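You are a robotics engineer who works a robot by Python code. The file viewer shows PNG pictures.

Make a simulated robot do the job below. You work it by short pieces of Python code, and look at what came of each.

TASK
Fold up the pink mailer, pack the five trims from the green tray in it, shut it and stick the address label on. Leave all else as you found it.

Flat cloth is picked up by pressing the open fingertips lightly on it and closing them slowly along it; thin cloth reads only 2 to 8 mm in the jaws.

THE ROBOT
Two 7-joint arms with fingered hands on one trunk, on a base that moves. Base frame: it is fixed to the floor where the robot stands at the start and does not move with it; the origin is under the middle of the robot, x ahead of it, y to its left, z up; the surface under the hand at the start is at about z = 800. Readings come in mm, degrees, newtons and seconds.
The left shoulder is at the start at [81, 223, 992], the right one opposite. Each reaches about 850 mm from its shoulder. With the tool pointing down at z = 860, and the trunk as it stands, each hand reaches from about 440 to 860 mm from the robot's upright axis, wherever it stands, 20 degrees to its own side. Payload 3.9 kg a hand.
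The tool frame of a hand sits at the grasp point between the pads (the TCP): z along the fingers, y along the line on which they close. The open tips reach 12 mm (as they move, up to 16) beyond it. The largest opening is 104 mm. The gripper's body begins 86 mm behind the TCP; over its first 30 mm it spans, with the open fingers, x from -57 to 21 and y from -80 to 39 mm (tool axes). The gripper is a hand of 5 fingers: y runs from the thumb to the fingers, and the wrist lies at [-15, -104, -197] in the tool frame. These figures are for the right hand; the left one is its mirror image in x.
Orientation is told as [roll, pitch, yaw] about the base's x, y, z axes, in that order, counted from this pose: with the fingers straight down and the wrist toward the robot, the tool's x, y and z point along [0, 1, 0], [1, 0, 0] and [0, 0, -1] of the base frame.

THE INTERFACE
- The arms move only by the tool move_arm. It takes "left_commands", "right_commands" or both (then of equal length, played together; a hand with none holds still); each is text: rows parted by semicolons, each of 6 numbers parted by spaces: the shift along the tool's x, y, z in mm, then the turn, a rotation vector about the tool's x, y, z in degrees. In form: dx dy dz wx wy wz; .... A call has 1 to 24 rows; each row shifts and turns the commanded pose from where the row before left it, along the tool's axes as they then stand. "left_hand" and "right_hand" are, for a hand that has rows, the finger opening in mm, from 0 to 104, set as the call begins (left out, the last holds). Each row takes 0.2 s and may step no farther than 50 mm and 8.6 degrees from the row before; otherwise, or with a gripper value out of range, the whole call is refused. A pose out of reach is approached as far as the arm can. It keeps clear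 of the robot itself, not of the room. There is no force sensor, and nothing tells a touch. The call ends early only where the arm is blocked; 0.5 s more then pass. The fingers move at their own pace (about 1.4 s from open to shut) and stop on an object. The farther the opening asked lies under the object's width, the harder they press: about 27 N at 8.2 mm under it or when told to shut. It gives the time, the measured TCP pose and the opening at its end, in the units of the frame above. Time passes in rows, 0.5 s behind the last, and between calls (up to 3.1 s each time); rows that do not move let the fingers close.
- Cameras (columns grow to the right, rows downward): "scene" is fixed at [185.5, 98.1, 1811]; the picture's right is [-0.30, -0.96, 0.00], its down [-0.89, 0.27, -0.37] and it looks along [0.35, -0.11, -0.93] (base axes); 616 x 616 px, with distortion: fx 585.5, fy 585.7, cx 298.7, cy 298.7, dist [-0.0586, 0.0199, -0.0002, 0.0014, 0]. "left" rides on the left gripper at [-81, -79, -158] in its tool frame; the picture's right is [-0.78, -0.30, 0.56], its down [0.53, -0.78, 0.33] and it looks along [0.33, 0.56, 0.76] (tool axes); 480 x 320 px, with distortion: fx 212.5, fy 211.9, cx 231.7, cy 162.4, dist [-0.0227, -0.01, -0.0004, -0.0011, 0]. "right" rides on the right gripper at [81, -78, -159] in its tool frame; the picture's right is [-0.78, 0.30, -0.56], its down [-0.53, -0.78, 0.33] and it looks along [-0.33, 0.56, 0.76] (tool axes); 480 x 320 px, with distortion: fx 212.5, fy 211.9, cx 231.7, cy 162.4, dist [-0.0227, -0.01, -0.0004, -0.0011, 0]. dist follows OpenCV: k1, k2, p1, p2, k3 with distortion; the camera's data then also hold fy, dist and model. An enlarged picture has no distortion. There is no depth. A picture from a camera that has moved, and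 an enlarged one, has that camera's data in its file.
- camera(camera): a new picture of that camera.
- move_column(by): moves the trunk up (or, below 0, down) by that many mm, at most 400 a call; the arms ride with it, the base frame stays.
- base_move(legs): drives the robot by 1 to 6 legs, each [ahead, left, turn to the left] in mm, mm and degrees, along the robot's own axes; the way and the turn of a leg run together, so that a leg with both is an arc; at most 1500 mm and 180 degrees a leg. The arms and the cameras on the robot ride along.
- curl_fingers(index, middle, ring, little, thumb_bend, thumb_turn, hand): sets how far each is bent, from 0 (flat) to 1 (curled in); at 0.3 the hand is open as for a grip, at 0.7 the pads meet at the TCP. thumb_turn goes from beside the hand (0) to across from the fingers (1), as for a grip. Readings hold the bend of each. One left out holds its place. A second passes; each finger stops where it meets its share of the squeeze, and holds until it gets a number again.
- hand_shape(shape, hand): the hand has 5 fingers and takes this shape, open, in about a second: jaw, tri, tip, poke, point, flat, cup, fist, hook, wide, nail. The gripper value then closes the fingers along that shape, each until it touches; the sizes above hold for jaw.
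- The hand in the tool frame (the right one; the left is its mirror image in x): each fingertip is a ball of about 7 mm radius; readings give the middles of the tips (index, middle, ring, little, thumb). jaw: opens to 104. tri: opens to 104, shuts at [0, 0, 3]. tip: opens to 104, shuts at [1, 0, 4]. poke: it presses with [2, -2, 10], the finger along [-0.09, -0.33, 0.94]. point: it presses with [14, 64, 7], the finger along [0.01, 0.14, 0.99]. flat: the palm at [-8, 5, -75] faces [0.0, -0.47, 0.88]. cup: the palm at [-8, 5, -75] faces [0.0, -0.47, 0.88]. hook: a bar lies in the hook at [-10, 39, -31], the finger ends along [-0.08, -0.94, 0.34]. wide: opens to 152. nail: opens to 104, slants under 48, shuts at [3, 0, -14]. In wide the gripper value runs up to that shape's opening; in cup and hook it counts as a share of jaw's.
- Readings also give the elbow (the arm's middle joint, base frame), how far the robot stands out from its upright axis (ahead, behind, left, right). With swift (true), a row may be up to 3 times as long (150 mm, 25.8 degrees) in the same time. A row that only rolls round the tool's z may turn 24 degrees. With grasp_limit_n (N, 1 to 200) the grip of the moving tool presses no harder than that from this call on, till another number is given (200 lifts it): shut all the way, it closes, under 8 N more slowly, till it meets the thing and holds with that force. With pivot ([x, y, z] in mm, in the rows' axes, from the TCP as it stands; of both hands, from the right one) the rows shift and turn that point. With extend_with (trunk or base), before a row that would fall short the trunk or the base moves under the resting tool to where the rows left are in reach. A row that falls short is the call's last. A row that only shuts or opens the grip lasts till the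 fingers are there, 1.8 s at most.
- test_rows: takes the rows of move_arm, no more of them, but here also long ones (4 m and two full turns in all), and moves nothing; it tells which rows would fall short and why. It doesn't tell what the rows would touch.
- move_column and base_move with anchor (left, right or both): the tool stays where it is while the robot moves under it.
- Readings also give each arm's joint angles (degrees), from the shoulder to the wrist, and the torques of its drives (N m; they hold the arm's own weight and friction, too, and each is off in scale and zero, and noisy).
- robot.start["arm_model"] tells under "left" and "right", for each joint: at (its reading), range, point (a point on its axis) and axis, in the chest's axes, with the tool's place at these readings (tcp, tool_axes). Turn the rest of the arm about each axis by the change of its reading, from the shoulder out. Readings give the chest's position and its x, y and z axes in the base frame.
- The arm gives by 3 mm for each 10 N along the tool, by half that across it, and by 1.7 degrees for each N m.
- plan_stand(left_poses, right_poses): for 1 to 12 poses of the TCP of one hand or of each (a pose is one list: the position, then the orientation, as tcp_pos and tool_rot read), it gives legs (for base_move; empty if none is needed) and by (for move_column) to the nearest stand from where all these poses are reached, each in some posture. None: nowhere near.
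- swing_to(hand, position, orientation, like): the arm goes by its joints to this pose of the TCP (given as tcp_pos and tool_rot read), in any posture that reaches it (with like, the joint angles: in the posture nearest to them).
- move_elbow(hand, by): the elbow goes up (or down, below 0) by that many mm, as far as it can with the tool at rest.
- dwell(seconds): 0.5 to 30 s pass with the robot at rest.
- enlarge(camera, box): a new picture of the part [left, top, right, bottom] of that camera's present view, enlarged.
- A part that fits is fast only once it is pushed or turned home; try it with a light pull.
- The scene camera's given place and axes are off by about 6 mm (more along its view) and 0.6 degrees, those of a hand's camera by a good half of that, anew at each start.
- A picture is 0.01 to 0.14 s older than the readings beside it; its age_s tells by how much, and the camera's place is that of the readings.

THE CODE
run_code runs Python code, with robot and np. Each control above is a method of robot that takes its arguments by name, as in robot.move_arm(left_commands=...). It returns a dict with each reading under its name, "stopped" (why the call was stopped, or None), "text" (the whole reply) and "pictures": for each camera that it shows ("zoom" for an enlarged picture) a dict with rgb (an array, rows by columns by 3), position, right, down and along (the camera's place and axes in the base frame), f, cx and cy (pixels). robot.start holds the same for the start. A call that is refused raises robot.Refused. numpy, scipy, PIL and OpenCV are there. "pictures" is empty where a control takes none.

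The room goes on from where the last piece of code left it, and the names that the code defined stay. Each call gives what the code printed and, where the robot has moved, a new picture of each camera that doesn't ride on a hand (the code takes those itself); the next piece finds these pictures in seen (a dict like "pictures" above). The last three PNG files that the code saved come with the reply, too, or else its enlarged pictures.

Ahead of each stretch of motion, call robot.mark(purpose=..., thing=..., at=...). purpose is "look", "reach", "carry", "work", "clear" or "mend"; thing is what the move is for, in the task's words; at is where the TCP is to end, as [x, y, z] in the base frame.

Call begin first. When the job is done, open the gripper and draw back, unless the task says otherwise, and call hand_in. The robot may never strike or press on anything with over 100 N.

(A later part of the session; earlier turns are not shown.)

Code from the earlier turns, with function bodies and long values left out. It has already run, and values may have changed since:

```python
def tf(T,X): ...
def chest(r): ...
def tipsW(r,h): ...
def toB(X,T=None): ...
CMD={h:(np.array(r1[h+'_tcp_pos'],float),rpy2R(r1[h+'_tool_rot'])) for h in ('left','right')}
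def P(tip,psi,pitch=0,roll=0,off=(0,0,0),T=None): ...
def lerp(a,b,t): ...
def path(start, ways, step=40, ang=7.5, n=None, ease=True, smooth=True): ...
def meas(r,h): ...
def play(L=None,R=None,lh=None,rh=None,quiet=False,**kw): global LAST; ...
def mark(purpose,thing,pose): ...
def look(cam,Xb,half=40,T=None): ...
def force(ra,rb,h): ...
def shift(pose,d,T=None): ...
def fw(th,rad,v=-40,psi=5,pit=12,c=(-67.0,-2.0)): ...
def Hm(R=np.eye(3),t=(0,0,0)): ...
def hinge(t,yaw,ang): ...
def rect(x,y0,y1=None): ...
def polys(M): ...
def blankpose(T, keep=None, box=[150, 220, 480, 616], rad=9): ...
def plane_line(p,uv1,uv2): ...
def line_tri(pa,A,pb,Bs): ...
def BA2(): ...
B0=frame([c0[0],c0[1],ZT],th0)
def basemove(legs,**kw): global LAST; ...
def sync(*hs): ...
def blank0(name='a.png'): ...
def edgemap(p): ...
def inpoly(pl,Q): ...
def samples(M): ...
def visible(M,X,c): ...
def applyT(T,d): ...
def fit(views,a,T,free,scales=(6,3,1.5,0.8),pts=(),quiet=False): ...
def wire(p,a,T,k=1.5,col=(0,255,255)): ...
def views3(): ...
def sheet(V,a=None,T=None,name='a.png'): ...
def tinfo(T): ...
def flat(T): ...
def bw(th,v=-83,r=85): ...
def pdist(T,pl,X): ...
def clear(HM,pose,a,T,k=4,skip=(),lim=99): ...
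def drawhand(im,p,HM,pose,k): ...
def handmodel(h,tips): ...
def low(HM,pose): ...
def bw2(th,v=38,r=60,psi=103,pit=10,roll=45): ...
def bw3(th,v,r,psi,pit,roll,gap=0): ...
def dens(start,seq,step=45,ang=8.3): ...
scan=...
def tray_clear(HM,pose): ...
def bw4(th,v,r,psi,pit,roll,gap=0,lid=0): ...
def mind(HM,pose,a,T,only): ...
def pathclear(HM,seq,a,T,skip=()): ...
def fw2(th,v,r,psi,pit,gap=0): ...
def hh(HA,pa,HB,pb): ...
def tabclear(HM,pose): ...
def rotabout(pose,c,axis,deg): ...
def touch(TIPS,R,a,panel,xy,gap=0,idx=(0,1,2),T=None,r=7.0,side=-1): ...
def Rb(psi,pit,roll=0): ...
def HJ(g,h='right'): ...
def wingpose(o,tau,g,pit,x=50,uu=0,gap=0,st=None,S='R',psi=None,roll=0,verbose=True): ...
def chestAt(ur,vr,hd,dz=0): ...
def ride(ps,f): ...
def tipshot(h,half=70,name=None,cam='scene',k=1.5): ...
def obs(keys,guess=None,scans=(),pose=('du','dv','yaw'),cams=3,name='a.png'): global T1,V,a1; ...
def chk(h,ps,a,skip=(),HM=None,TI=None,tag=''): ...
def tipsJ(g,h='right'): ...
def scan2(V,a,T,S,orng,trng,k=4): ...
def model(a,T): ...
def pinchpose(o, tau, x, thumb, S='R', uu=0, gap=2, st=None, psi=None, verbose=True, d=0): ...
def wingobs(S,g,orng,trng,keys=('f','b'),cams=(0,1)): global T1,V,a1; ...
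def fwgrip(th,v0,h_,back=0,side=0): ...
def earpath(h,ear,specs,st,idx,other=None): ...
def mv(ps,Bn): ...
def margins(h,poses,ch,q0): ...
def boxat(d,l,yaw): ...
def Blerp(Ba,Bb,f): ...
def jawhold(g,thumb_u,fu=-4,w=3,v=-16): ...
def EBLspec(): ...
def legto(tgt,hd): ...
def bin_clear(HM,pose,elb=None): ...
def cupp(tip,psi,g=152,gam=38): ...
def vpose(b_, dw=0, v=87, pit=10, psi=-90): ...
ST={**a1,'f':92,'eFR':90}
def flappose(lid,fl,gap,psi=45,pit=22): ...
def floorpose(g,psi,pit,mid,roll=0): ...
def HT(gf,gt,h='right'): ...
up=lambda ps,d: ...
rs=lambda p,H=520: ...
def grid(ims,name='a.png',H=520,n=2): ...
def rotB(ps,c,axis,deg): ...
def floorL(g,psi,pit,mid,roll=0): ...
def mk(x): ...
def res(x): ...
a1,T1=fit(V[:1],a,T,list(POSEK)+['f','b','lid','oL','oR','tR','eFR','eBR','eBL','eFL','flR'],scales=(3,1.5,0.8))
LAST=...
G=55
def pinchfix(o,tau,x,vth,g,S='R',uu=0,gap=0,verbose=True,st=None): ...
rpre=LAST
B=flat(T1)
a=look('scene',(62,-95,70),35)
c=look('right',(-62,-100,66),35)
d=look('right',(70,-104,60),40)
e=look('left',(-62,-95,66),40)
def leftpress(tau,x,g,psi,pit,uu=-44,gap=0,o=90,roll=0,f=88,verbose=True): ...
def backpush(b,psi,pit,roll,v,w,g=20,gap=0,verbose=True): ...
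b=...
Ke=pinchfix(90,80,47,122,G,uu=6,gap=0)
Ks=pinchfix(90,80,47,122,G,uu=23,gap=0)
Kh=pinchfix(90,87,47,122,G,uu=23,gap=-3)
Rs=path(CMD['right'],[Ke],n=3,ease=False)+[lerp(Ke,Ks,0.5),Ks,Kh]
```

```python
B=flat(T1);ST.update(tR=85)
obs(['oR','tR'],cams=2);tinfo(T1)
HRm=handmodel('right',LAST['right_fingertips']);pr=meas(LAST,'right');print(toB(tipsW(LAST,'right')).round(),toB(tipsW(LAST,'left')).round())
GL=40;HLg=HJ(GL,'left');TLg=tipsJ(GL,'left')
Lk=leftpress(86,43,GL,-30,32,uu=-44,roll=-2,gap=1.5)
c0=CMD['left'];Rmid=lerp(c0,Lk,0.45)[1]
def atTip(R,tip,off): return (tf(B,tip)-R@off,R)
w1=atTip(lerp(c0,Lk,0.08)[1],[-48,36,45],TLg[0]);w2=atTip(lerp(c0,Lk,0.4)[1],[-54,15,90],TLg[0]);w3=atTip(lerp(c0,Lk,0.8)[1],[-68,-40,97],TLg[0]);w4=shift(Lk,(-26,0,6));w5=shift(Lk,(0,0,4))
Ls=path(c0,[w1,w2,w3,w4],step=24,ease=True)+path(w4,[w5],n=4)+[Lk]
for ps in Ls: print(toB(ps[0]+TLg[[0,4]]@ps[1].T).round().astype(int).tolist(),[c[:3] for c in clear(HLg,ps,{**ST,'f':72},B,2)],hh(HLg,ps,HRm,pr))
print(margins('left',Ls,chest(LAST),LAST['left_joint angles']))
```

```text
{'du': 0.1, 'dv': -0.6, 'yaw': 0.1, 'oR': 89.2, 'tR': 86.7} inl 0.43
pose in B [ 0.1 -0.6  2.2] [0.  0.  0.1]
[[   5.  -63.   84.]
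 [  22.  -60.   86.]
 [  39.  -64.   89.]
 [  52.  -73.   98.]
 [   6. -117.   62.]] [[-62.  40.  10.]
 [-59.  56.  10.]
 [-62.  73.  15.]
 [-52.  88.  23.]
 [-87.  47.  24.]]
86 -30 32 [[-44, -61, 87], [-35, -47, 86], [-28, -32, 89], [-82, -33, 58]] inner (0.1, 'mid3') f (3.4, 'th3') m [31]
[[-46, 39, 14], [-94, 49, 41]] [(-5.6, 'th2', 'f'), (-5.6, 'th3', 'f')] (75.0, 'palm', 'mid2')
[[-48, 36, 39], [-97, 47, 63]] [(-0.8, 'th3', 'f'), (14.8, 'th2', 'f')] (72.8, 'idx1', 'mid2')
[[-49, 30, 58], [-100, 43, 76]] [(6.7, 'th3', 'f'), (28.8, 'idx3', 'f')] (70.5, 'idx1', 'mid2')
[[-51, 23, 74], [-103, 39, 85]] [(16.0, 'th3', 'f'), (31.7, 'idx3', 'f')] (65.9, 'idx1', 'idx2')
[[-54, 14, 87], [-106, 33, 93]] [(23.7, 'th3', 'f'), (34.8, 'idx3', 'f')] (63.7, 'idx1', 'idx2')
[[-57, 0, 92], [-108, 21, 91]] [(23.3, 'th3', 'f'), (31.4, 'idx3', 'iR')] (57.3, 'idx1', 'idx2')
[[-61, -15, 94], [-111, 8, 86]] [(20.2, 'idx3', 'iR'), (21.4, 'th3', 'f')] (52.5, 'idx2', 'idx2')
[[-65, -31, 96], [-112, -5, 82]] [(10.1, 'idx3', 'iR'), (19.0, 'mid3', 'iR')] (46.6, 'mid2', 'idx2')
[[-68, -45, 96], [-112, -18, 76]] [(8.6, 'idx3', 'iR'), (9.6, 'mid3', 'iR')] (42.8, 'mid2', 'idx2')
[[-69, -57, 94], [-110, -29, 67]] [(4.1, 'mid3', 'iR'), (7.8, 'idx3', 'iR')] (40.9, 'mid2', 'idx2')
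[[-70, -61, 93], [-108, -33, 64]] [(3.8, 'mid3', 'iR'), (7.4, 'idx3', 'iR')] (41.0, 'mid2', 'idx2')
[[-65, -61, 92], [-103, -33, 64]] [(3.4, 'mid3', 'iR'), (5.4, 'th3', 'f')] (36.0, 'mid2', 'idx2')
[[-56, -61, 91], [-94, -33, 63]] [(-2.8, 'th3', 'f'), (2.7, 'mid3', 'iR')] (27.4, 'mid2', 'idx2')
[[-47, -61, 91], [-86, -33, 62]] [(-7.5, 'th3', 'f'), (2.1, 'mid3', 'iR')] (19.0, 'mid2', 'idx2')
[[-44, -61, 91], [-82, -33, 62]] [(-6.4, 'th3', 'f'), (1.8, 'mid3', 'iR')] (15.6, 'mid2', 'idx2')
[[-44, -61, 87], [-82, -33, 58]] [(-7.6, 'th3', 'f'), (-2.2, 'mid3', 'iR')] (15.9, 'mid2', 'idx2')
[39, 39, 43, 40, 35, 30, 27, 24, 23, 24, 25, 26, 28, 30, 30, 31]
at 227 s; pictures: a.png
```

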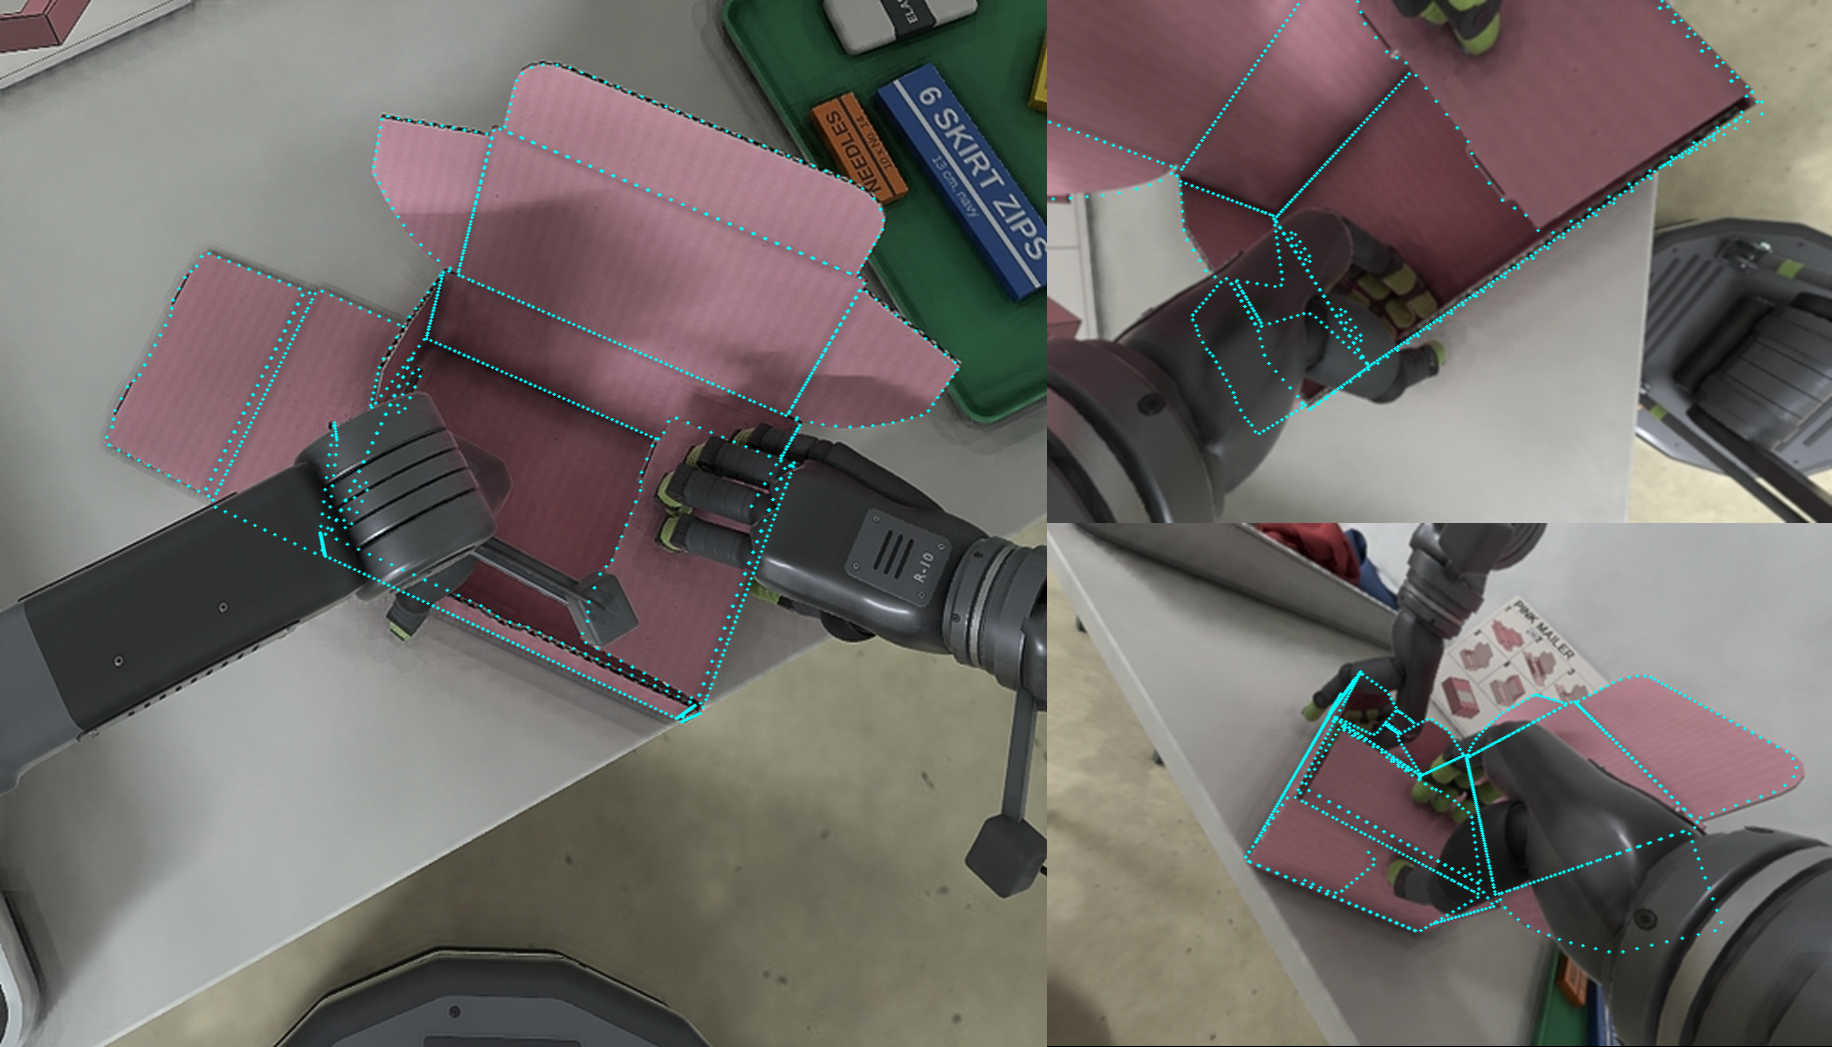

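```python
GL=44;HLg=HJ(GL,'left');TLg=tipsJ(GL,'left')
Lk=leftpress(87,43,GL,-31,32,uu=-42,roll=-1,gap=1.5)
w0=shift(c0,(-6,0,3))
w1=atTip(lerp(c0,Lk,0.08)[1],[-52,36,45],TLg[0]);w2=atTip(lerp(c0,Lk,0.4)[1],[-54,15,92],TLg[0]);w3=atTip(lerp(c0,Lk,0.8)[1],[-66,-40,100],TLg[0]);w4=shift(Lk,(-26,0,8))
Ls=[c0,w0]+path(w0,[w1,w2,w3,w4],step=24,ease=True)
print([clear(HLg,ps,{**ST,'f':72},B,1)[0][:3] for ps in Ls])
mark('mend','inner wall and front wall of the pink mailer',w4)
play(Ls,[CMD['right']],lh=GL,rh=58)
print(LAST['left_bend'],LAST['right_bend'])
obs(['f','b','lid','oR','tR'],scans=[('f',range(62,94,2))],cams=1);tinfo(T1)
```

```text
87 -31 32 [[-42, -61, 86], [-33, -47, 85], [-26, -32, 89], [-83, -30, 55]] inner (0.6, 'mid3') f (3.7, 'th3') m [31]
[(-10.8, 'th2', 'f'), (-7.7, 'mid2', 'base'), (1.9, 'th3', 'f'), (6.5, 'th3', 'f'), (13.4, 'th3', 'f'), (21.3, 'th3', 'f'), (27.8, 'th3', 'f'), (26.7, 'th3', 'f'), (21.0, 'idx3', 'iR'), (12.3, 'idx3', 'iR'), (10.7, 'idx3', 'iR'), (6.0, 'mid3', 'iR'), (5.2, 'mid3', 'iR')]
t 231.6 stopped None
  left tcpB [-86.3 -43.2  81. ] err [ 1.4 -0.6 -0.3] [-0.1  0.1 -0.1] gap 43.7 idx [-66.  -62.5  92.9] mid [-57.5 -47.5  92.5] thb [-107.1  -31.8   62.3] 
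    q [44.5, 44.6, -74.1, 118.8, 16.5, -24.8, 40.3] tq [11.45, 2.79, 6.23, 2.9, -0.14, 0.74, -0.08]
  right tcpB [  8.4 -94.1  74.9] err [3.8 0.4 3.1] [-0.2 -0.3 -0.7] gap 57.3 idx [  5.1 -58.5  85.9] mid [ 21.5 -59.5  85.8] thb [   6.6 -127.5   57.4] 
    q [49.1, 49.0, -64.3, 101.2, 90.9, -31.3, -33.7] tq [12.22, 3.34, 5.37, 2.71, 0.01, 0.45, -0.01]
[0.53, 0.53, 0.53, 0.53, 0.53, 1.0] [0.48, 0.48, 0.48, 0.47, 0.49, 1.0]
f [(337, 88), (336, 86), (334, 92)]
{'du': 0.1, 'dv': 0.4, 'yaw': -0.1, 'f': 87.7, 'b': 69.6, 'lid': 3.9, 'oR': 88.5, 'tR': 87.3} inl 0.61
pose in B [0.1 0.4 2.2] [ 0.   0.  -0.1]
at 232 s; pictures: scene, a.png
```

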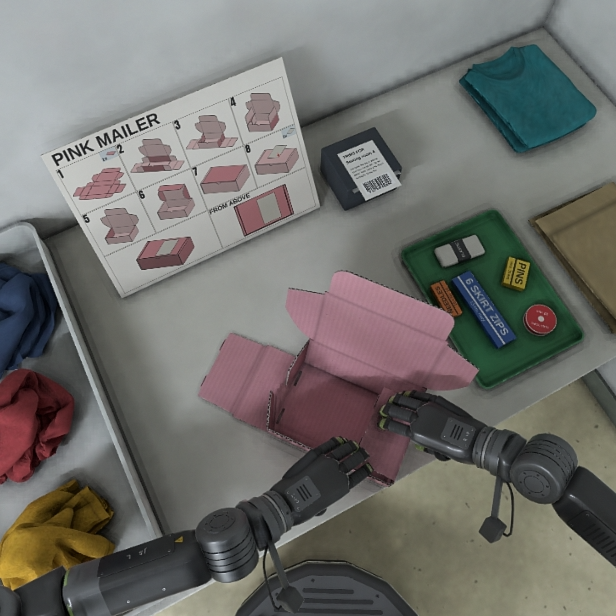

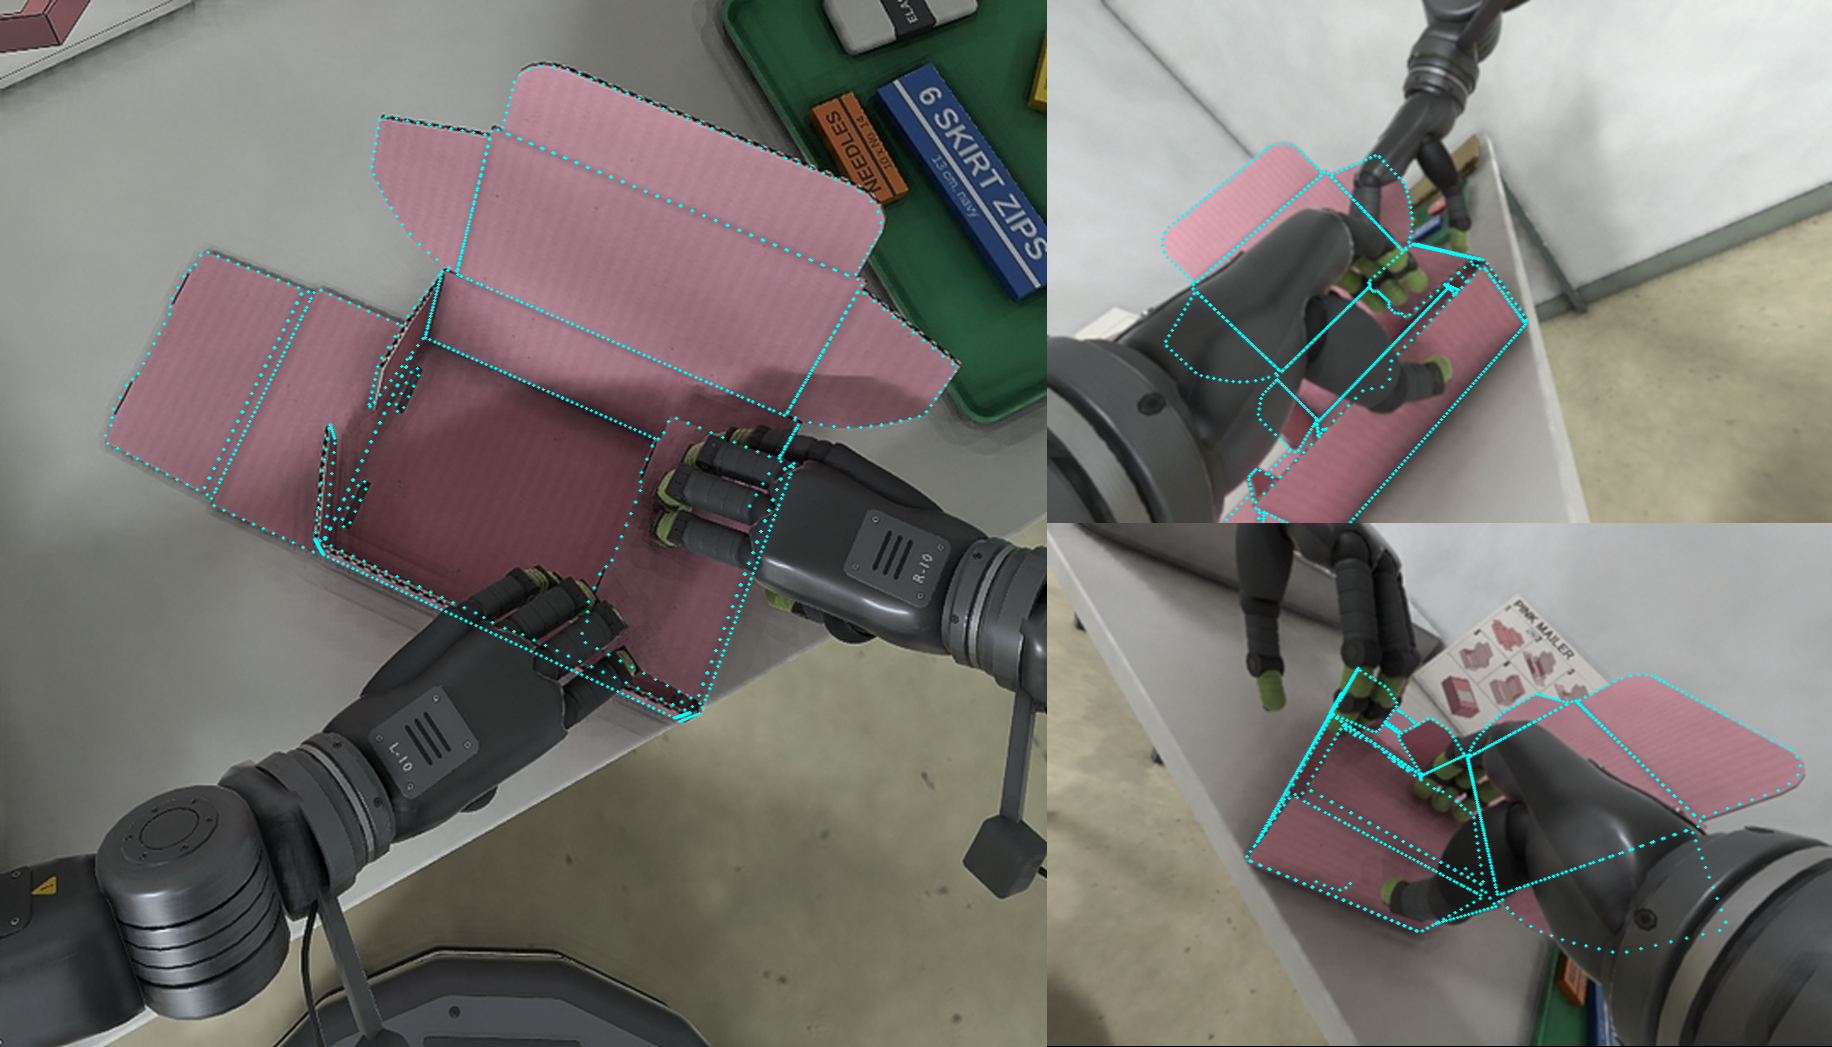

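```python
B=flat(T1);ST.update(f=88,tR=84,oR=88.5)
G=58;H58=HJ(G,'right');TR=tipsJ(G,'right')
print('right offset',(meas(LAST,'right')[0]-CMD['right'][0])@B[:3,:3])
for psi,pit,roll in ((90,28,28),(95,28,30),(100,30,32),(90,20,30),(85,25,35)):
    for b in (69.5,88): backpush(b,psi,pit,roll,-86,54,g=G)
Pb0=backpush(69.5,92,27,30,-86,54,g=G,gap=7,verbose=False);Pb1=backpush(88,92,27,30,-86,54,g=G,verbose=False)
c0=CMD['right']
v1=shift(c0,(0,-6,16));v2=atTip(lerp(c0,Pb0,0.15)[1],[12,-125,104],TR[0]);v3=atTip(lerp(c0,Pb0,0.55)[1],[45,-182,70],TR[0]);v4=atTip(Pb0[1],[108,-172,56],TR[0]);v5=shift(Pb0,(4,-30,0))
Rs=path(c0,[v1,v2,v3,v4,v5,Pb0],step=26)
Lh=shift(Lk,(1,0,3))
for ps in Rs: print(toB(ps[0]+TR[[0,3,4]]@ps[1].T).round().astype(int).tolist(),[c[:3] for c in clear(H58,ps,ST,B,2)],tray_clear(H58,ps),tabclear(H58,ps)[0],hh(H58,ps,HLg,Lh)[0])
print(margins('right',Rs,chest(LAST),LAST['right_joint angles']))
```

```text
right offset [3.8 0.4 3.1]
69.5 90 28 28 [[98, -86, 54], [112, -86, 46], [149, -95, 46], [87, -151, 22]] [(0.9, 'idx3', 'b'), (1.4, 'idx3', 'lid'), (2.0, 'idx2', 'lid')] tray 69.8 tab (14.7, 'th3') m [42]
88 90 28 28 [[79, -86, 54], [94, -86, 46], [130, -95, 46], [68, -151, 22]] [(0.5, 'idx3', 'b'), (5.3, 'idx3', 'lid'), (6.7, 'idx2', 'b')] tray 71.1 tab (14.7, 'th3') m [42]
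69.5 95 28 30 [[98, -86, 54], [112, -84, 45], [149, -90, 45], [92, -152, 22]] [(0.9, 'idx3', 'b'), (1.6, 'idx3', 'lid'), (2.3, 'idx2', 'lid')] tray 67.4 tab (15.1, 'th3') m [31]
88 95 28 30 [[79, -86, 54], [93, -84, 45], [130, -90, 45], [73, -152, 22]] [(0.5, 'idx3', 'b'), (5.5, 'idx3', 'lid'), (7.0, 'idx2', 'b')] tray 68.4 tab (15.1, 'th3') m [40]
69.5 100 30 32 [[98, -86, 54], [112, -83, 45], [149, -87, 43], [95, -151, 21]] [(0.9, 'idx3', 'b'), (1.7, 'idx3', 'lid'), (2.7, 'idx2', 'lid')] tray 62.8 tab (13.6, 'th3') m [-3]
88 100 30 32 [[79, -86, 54], [93, -83, 45], [130, -87, 43], [76, -151, 21]] [(0.5, 'idx3', 'b'), (5.8, 'idx3', 'lid'), (7.3, 'idx2', 'b')] tray 63.2 tab (13.6, 'th3') m [28]
69.5 90 20 30 [[98, -86, 54], [112, -86, 45], [149, -92, 46], [91, -155, 30]] [(0.9, 'idx3', 'b'), (1.7, 'idx3', 'lid'), (2.5, 'idx2', 'lid')] tray 77.0 tab (23.2, 'th3') m [39]
88 90 20 30 [[79, -86, 54], [93, -86, 45], [130, -92, 46], [72, -155, 30]] [(0.5, 'idx3', 'b'), (5.6, 'idx3', 'lid'), (7.0, 'idx2', 'b')] tray 80.2 tab (23.2, 'th3') m [44]
69.5 85 25 35 [[98, -86, 54], [111, -87, 44], [147, -98, 41], [80, -151, 26]] [(0.9, 'idx3', 'b'), (2.3, 'idx3', 'lid'), (4.3, 'idx2', 'lid')] tray 64.4 tab (19.0, 'th3') m [42]
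88 85 25 35 [[79, -86, 54], [92, -87, 44], [128, -98, 41], [61, -151, 26]] [(0.5, 'idx3', 'b'), (6.9, 'idx3', 'lid'), (8.8, 'idx2', 'b')] tray 66.9 tab (19.0, 'th3') m [42]
[[1, -67, 94], [49, -77, 112], [4, -135, 67]] [(6.9, 'mid3', 'iR'), (7.3, 'idx3', 'iR')] None 59.8 11.9
[[5, -90, 101], [54, -99, 117], [7, -158, 73]] [(15.8, 'mid3', 'iR'), (16.8, 'idx3', 'iR')] None 65.9 30.2
[[10, -113, 103], [59, -123, 118], [11, -181, 75]] [(20.7, 'mid3', 'iR'), (20.7, 'mid3', 'sR')] None 68.2 52.4
[[18, -135, 98], [68, -145, 110], [18, -203, 69]] [(25.1, 'lit3', 'flR'), (26.7, 'lit2', 'flR')] None 65.7 73.7
[[29, -154, 87], [79, -163, 95], [28, -221, 57]] [(15.2, 'lit2', 'flR'), (15.2, 'lit3', 'flR')] None 58.6 95.2
[[40, -172, 76], [91, -181, 81], [37, -239, 46]] [(22.0, 'ring1', 'flR'), (22.0, 'ring2', 'flR')] None 54.1 118.0
[[60, -180, 67], [112, -188, 67], [55, -246, 36]] [(21.8, 'mid1', 'flR'), (21.8, 'mid2', 'flR')] None 43.2 138.1
[[84, -176, 61], [135, -183, 57], [77, -242, 31]] [(23.3, 'mid1', 'flR'), (23.3, 'mid2', 'flR')] 78.2 28.6 152.2
[[105, -167, 56], [156, -174, 47], [97, -233, 26]] [(28.3, 'idx2', 'flR'), (28.6, 'idx1', 'flR')] 58.1 18.5 163.8
[[109, -143, 55], [160, -150, 46], [100, -209, 24]] [(19.0, 'idx2', 'flR'), (19.0, 'idx3', 'flR')] 65.6 17.0 153.1
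[[109, -119, 54], [160, -126, 45], [100, -185, 23]] [(14.2, 'idx3', 'flR'), (14.7, 'idx2', 'flR')] 67.1 16.3 142.0
[[106, -96, 54], [157, -102, 45], [98, -161, 23]] [(9.0, 'idx3', 'b'), (9.4, 'idx3', 'lid')] 67.3 16.1 131.5
[[105, -86, 54], [156, -93, 45], [96, -152, 23]] [(7.9, 'idx3', 'b'), (8.2, 'idx3', 'lid')] 68.1 16.1 127.8
[42, 42, 43, 46, 49, 48, 47, 38, 30, 31, 32, 33, 34]
at 232 s; pictures: none, as the robot has not moved
```

```python
BP=dict(psi=88,pit=24,roll=31,v=-86,w=55,g=G,verbose=False)
Pb0=backpush(69.5,gap=8,**BP)
v3=atTip(lerp(c0,Pb0,0.55)[1],[42,-184,72],TR[0]);v4=atTip(Pb0[1],[108,-172,57],TR[0]);v5=shift(Pb0,(4,-30,0))
Rs=path(c0,[v1,v2,v3,v4,v5,Pb0],step=28)
assert min(clear(H58,ps,ST,B,1)[0][0] for ps in Rs)>5
Ls=path(CMD['left'],[shift(Lh,(0,0,4))],n=3,ease=False)+[Lh]
mark('mend','back wall of the pink mailer',Pb0)
play(Ls,[c0]*4+Rs)
print(LAST['left_bend'],LAST['right_bend'])
obs(['f','b','lid','oR','tR'],scans=[('f',range(62,94,2))],cams=1);tinfo(T1)
```

```text
t 235.5 stopped None
  left tcpB [-61.5 -41.9  76.2] err [-0.8  1.1 -0.1] [-0.1  0.1 -0.1] gap 43.6 idx [-41.2 -61.2  88.1] mid [-32.7 -46.1  87.7] thb [-82.3 -30.6  57.5] 
    q [47.5, 41.6, -75.5, 113.4, 19.2, -23.0, 39.0] tq [11.83, 2.71, 6.27, 2.74, -0.13, 0.57, -0.12]
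  right tcpB [ 104.7 -118.5   43.7] err [0.2 1.7 1.6] [-0.4 -0.1 -0.3] gap 57.5 idx [107.4 -83.5  56.4] mid [121.4 -84.1  47.8] thb [  94.4 -151.3   28.2] 
    q [56.4, 30.2, -56.8, 44.9, 127.3, -68.3, -59.5] tq [18.46, 2.83, 5.05, 3.89, 1.12, -0.02, -0.05]
[0.53, 0.53, 0.53, 0.53, 0.53, 1.0] [0.48, 0.47, 0.48, 0.47, 0.49, 1.0]
f [(206, 92), (204, 90), (202, 88)]
{'du': 2.3, 'dv': -0.0, 'yaw': 0.3, 'f': 98.8, 'b': 70.6, 'lid': 3.2, 'oR': 86.5, 'tR': 88.8} inl 0.6
pose in B [ 2.3 -0.   2.2] [0.  0.  0.3]
at 236 s; pictures: scene, a.png
```

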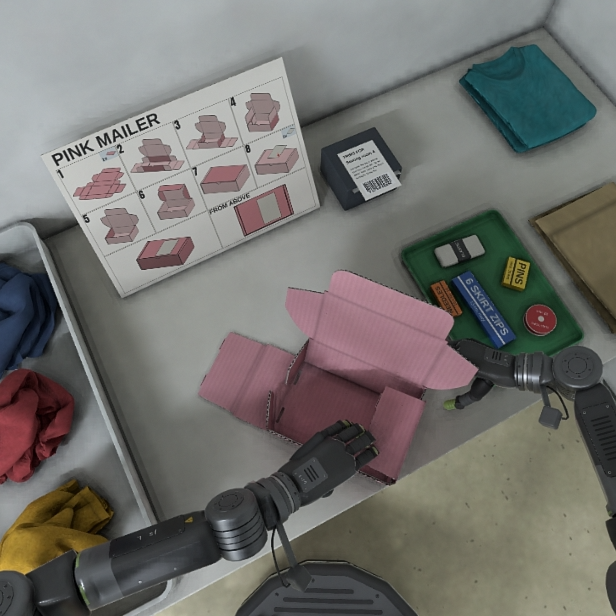

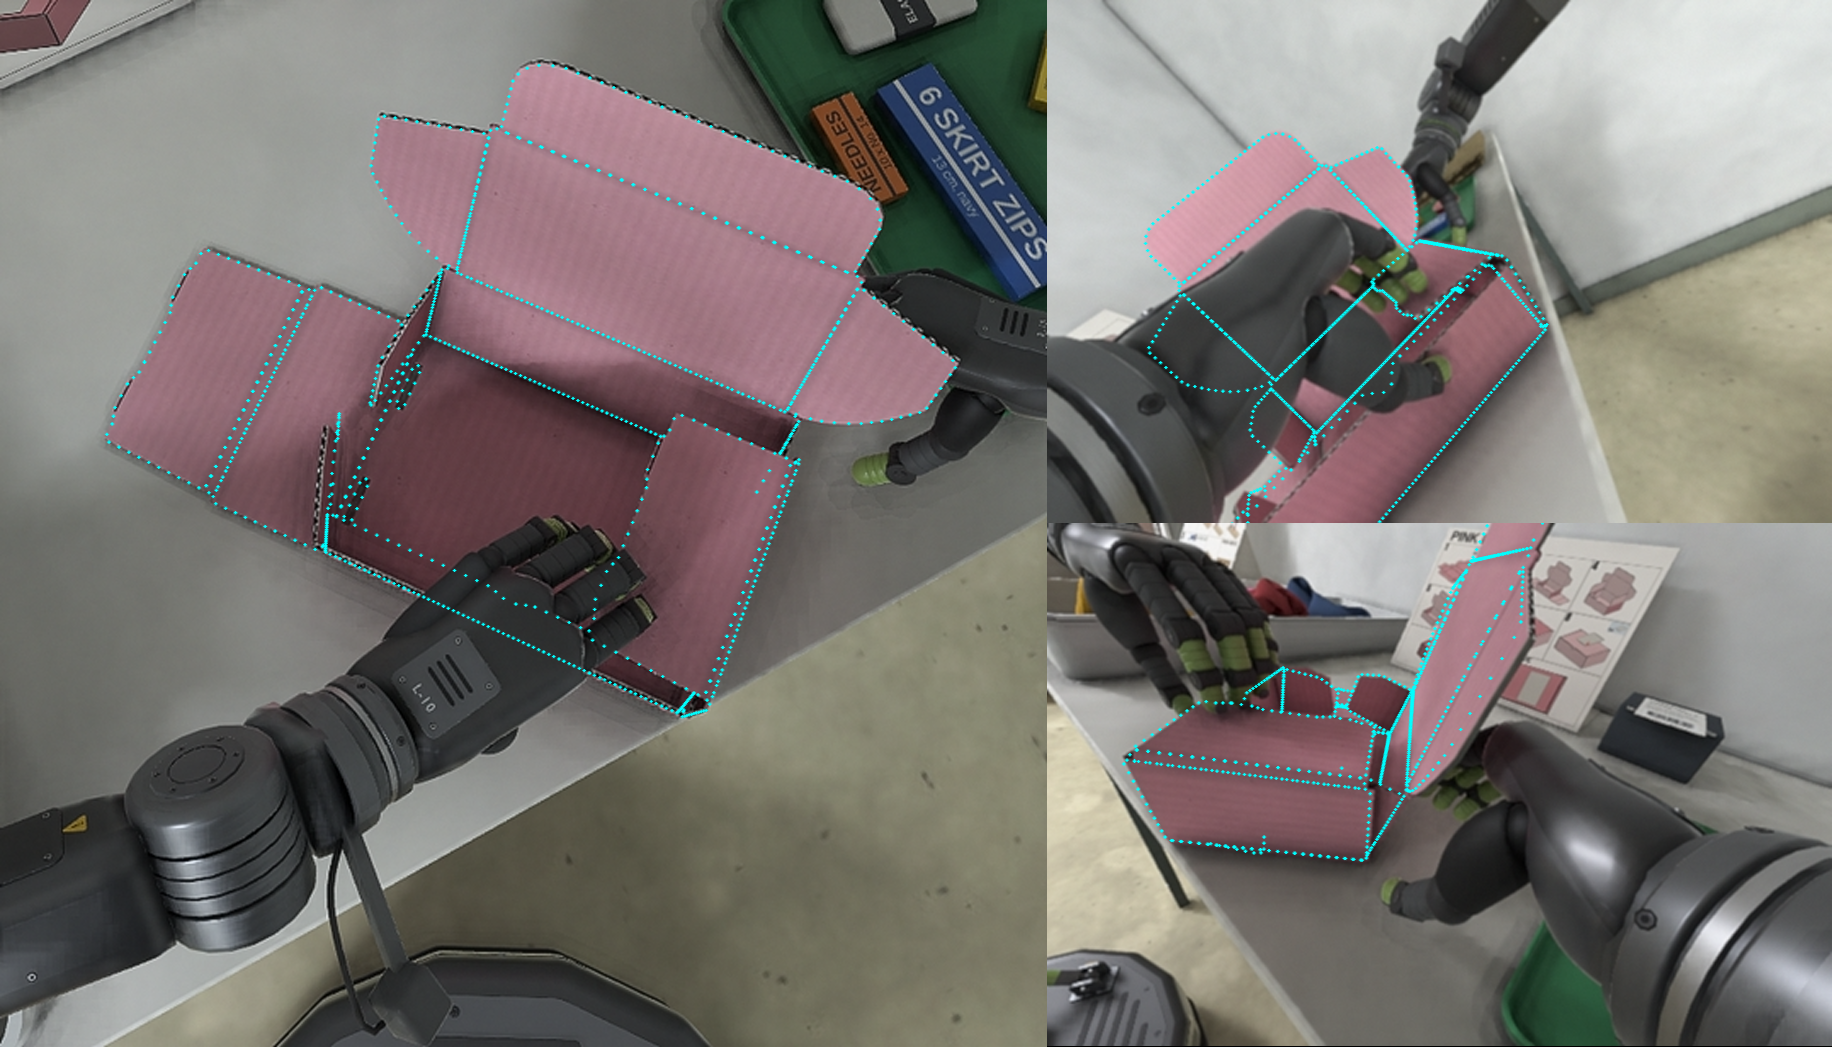

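```python
B=B@Hm(t=(1.5,0,0));ST.update(f=87,oR=87,tR=87)
Pb1=shift(backpush(88,gap=0,**BP),(0,-1.5,-1.5))
mark('work','back wall of the pink mailer',Pb1)
play(R=path(CMD['right'],[Pb1],n=5))
ST.update(b=87)
obs(['b','lid','oR','tR'],scans=[('b',range(70,96,2))],cams=1);tinfo(T1)
```

```text
t 236.9 stopped None
  right tcpB [  79.  -120.4   39.4] err [ 2.2  1.3 -1.2] [-0.3 -0.2 -0.3] gap 57.5 idx [ 80.8 -85.5  51.4] mid [ 95.7 -86.   43.6] thb [  68.7 -153.2   23.8] 
    q [52.4, 34.2, -56.3, 55.2, 126.5, -63.7, -56.2] tq [16.98, 2.71, 5.08, 3.65, 1.0, -0.31, -0.07]
b [(282, 88), (240, 86), (199, 84)]
{'du': 0.2, 'dv': 0.3, 'yaw': -0.1, 'b': 87.6, 'lid': 2.9, 'oR': 86.0, 'tR': 89.4} inl 0.67
pose in B [0.2 0.3 2.2] [ 0.   0.  -0.1]
at 237 s; pictures: scene, a.png
```

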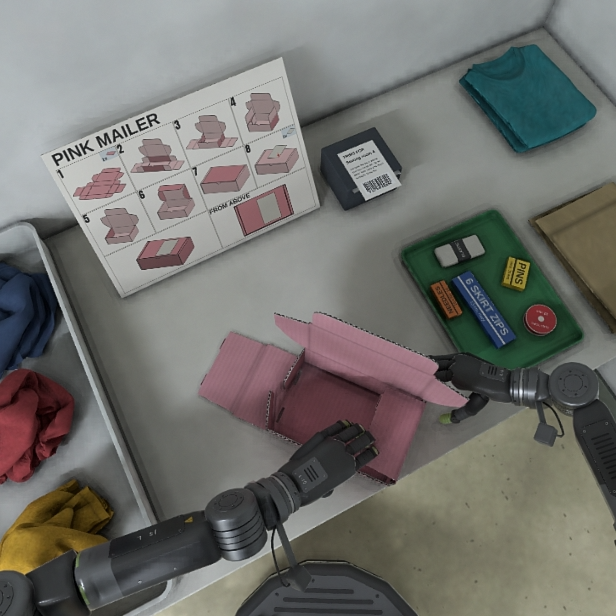

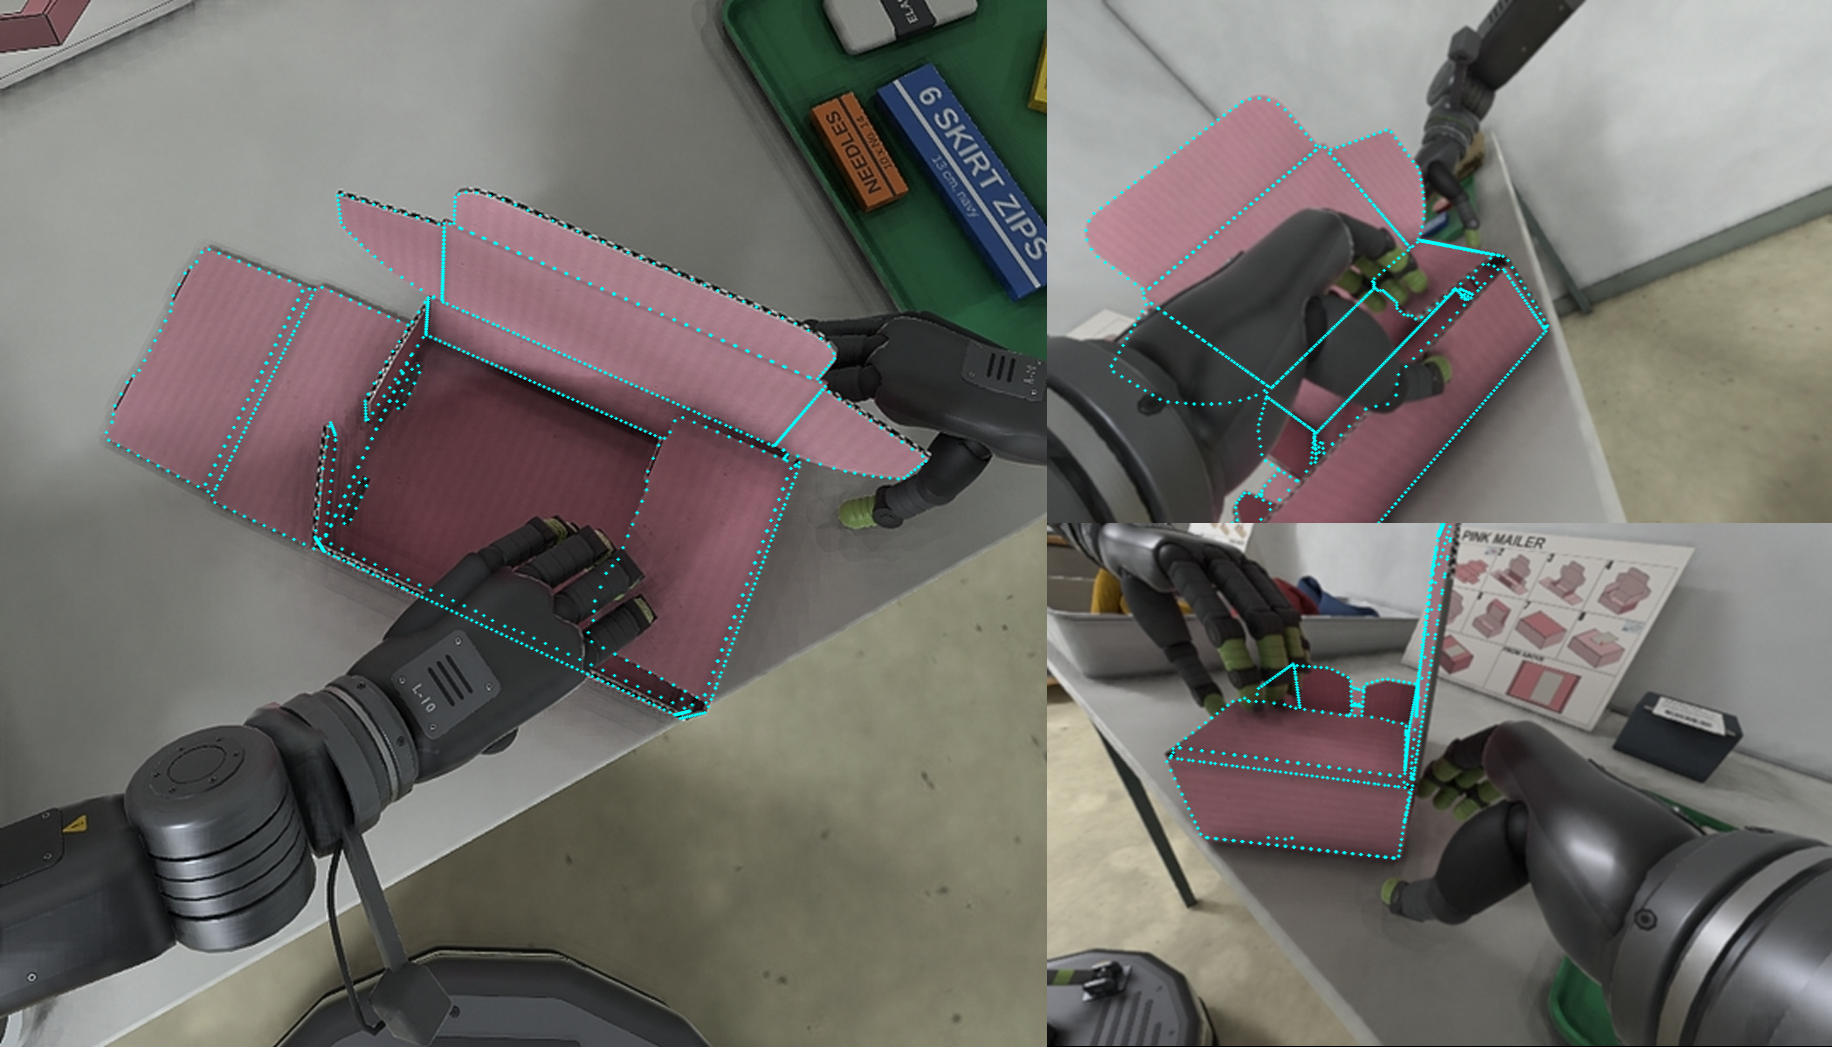

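```python
B=flat(T1);ST.update(b=88,lid=3)
K=[leftpress(96,46,GL,-32,31,uu=-41,o=89),leftpress(110,46,GL,-35,28,uu=-41,o=90,gap=-0.5),leftpress(124,45,GL,-38,25,uu=-41,o=90,gap=-1),leftpress(137,44,GL,-40,22,uu=-41,o=90,gap=-1)]
lpre=LAST
mark('work','right inner wall of the pink mailer',K[1])
play(L=path(CMD['left'],K[:2],step=7,ang=3))
print(force(lpre,LAST,'left'))
e=(meas(LAST,'left')[0]-CMD['left'][0])@B[:3,:3]
if e[2]<4.5:
    mark('work','right inner wall of the pink mailer',K[3])
    play(L=path(CMD['left'],K[2:],step=7,ang=3));print(force(lpre,LAST,'left'));ST.update(tR=135,oR=89)
obs(['b','lid','oR','tR'],scans=[('tR',range(84,150,3)),('oR',range(74,100,2))],cams=3);tinfo(T1)
```

```text
96 -32 31 [[-41, -58, 78], [-32, -44, 77], [-24, -29, 81], [-81, -26, 48]] inner (0.5, 'idx3') f (2.6, 'th3') m [33]
110 -35 28 [[-41, -57, 64], [-31, -43, 64], [-22, -29, 68], [-81, -22, 38]] inner (0.0, 'idx3') f (2.4, 'th3') m [36]
124 -38 25 [[-41, -61, 53], [-30, -48, 53], [-21, -34, 57], [-80, -23, 29]] inner (-0.5, 'idx3') f (1.9, 'th3') m [38]
137 -40 22 [[-41, -67, 44], [-30, -54, 44], [-20, -41, 48], [-79, -27, 23]] inner (-0.5, 'idx3') f (1.7, 'th3') m [40]
t 238.5 stopped None
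  left tcpB [-60.  -34.1  53.7] err [-0.   2.4 -0.2] [0.  0.  0.2] gap 44.0 idx [-39.9 -54.6  63.9] mid [-30.  -39.9  63.7] thb [-80.8 -20.4  36.7] 
    q [55.9, 41.6, -85.1, 108.5, 27.5, -18.5, 34.2] tq [11.87, 3.17, 6.54, 1.93, -0.22, 0.46, -0.12]
[-0.  -0.6  1.1]
t 239.7 stopped None
  left tcpB [-57.3 -42.2  37.2] err [1.5 2.  0.4] [-0.2 -0.   0.4] gap 43.6 idx [-40.4 -64.   45.2] mid [-27.2 -51.2  44.3] thb [-78.1 -24.4  23.2] 
    q [66.6, 38.1, -97.1, 104.3, 38.0, -16.6, 29.8] tq [13.07, 1.1, 6.65, 1.66, -0.14, 0.51, -0.08]
[-4.2  2.1  3.1]
tR [(385, 93), (384, 96), (384, 87)]
oR [(426, 88), (418, 86), (363, 92)]
{'du': 0.8, 'dv': -0.5, 'yaw': -0.7, 'b': 88.2, 'lid': 3.2, 'oR': 86.8, 'tR': 97.6} inl 0.51
pose in B [ 0.8 -0.5  2.2] [ 0.   0.  -0.7]
at 240 s; pictures: scene, a.png
```

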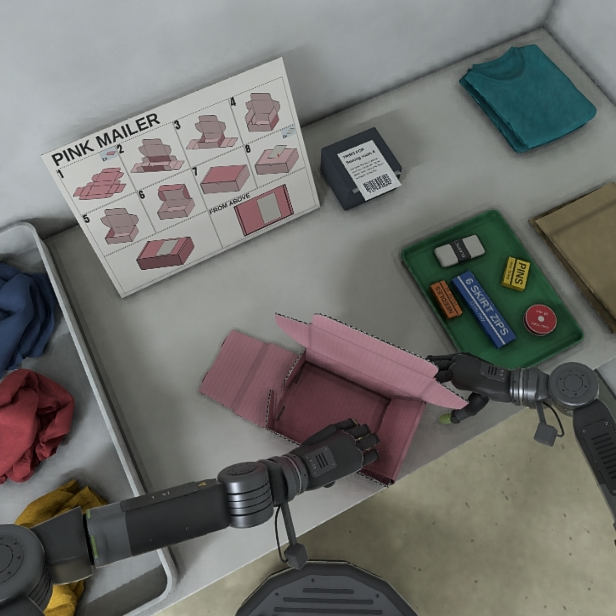

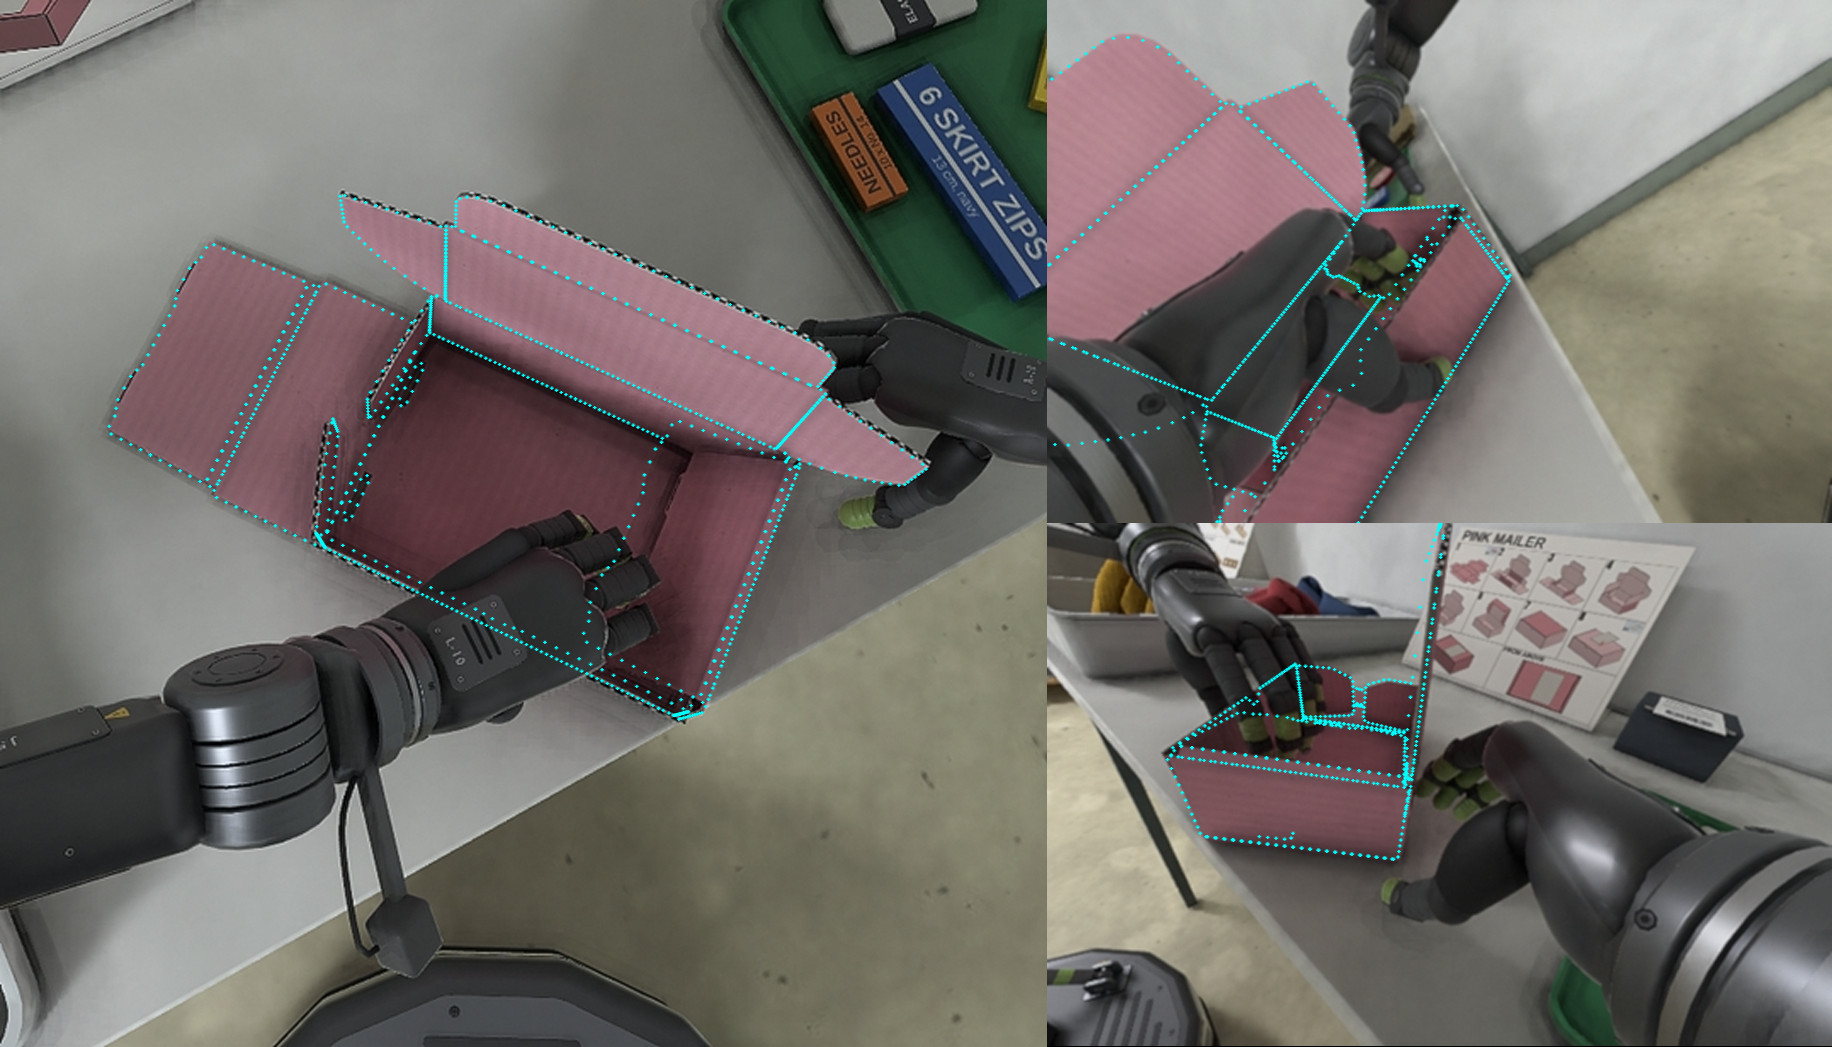

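```python
B=flat(T1);ST.update(tR=134,oR=87,b=88,lid=3.2)
a_=look('scene',(20,-70,40),60);T0=B@Hm(t=(0,0,2.2));print(scan([a_],ST,T0,'tR',range(120,150,2)))
from scipy.optimize import minimize
aS={**ST,'oR':90,'tR':178};Ms=model(aS,B)
def pd(HM,ps,M,nm,mask=None):
    X=HM[0]@ps[1].T+ps[0];d,_=pdist(*M[nm],X);d=d-HM[1]-0.9
    return d if mask is None else d[mask]
names=np.array(H58[2]);res_=[]
for psi in range(50,96,5):
  for pit in range(0,45,5):
    for roll in range(15,70,5):
      R=Rb(psi,pit,roll);D=(TR@R.T)@B[:3,:3]
      for wth in (30,40,50):
        # thumb on the outer wall, fingers touching the back wall
        X=(H58[0]@R.T)@B[:3,:3];off=np.array([0,-117.5-D[4,1],wth-D[4,2]])
        f_=np.array([n[:3] in('idx','mid','rin','lit') for n in names]);Y=X+off;k=f_&(Y[:,1]>-107)
        if not k.any(): continue
        off[0]=-(Y[k,0]-H58[1][k]-(69.9+Y[k,2]*0.035)).min();tp=D+off
        if tp[4,0]>58 or tp[0,2]<35 or tp[0,2]>80: continue
        ps=(tf(B,off),R);th=np.array([n in('thenar','palm','flange','wrist','cam','camarm','th2') for n in names])
        cl=min(pd(H58,ps,Ms,'flR').min(),pd(H58,ps,Ms,'lid',th).min(),pd(H58,ps,Ms,'oR',th).min()+3,pd(H58,ps,Ms,'b',th).min());tb=(X[:,2]+off[2]-H58[1]).min()
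        if cl>1 and tb>6: res_.append((round(cl,1),round(tb),psi,pit,roll,wth,tp[[0,4]].round().tolist(),ps))
res_.sort(key=lambda r:-min(r[0],8)+0.03*(abs(r[2]-88)+abs(r[3]-24)+abs(r[4]-31)));print(len(res_))
for r in res_[:12]: print(r[:7],margins('right',[r[7]],chest(LAST),LAST['right_joint angles']),tray_clear(H58,r[7]))
```

```text
[(43, 138), (42, 140), (41, 136)]
883
(np.float64(14.3), 23, 85, 25, 40, 30, [[78.0, -52.0, 57.0], [58.0, -118.0, 30.0]]) [43] 73.6
(np.float64(12.6), 23, 85, 30, 35, 30, [[79.0, -55.0, 63.0], [58.0, -118.0, 30.0]]) [43] 77.6
(np.float64(8.1), 33, 85, 30, 35, 40, [[79.0, -55.0, 73.0], [58.0, -118.0, 40.0]]) [43] 87.6
(np.float64(7.9), 23, 80, 25, 35, 30, [[78.0, -54.0, 58.0], [55.0, -118.0, 30.0]]) [45] 84.8
(np.float64(10.8), 23, 80, 25, 40, 30, [[78.0, -54.0, 57.0], [52.0, -118.0, 30.0]]) [43] 75.7
(np.float64(9.8), 23, 80, 30, 35, 30, [[79.0, -57.0, 63.0], [52.0, -118.0, 30.0]]) [43] 79.5
(np.float64(16.9), 23, 85, 25, 45, 30, [[78.0, -53.0, 55.0], [56.0, -118.0, 30.0]]) [42] 64.4
(np.float64(11.4), 33, 85, 25, 45, 40, [[79.0, -53.0, 65.0], [56.0, -118.0, 40.0]]) [42] 74.4
(np.float64(14.9), 23, 85, 30, 40, 30, [[79.0, -56.0, 61.0], [55.0, -118.0, 30.0]]) [42] 69.4
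(np.float64(9.6), 33, 85, 30, 40, 40, [[79.0, -56.0, 71.0], [55.0, -118.0, 40.0]]) [42] 79.4
(np.float64(14.8), 23, 85, 35, 35, 30, [[79.0, -59.0, 67.0], [55.0, -118.0, 30.0]]) [41] 72.1
(np.float64(9.9), 33, 85, 35, 35, 40, [[79.0, -59.0, 77.0], [55.0, -118.0, 40.0]]) [41] 82.1
at 240 s; pictures: 814_zoom.png
```

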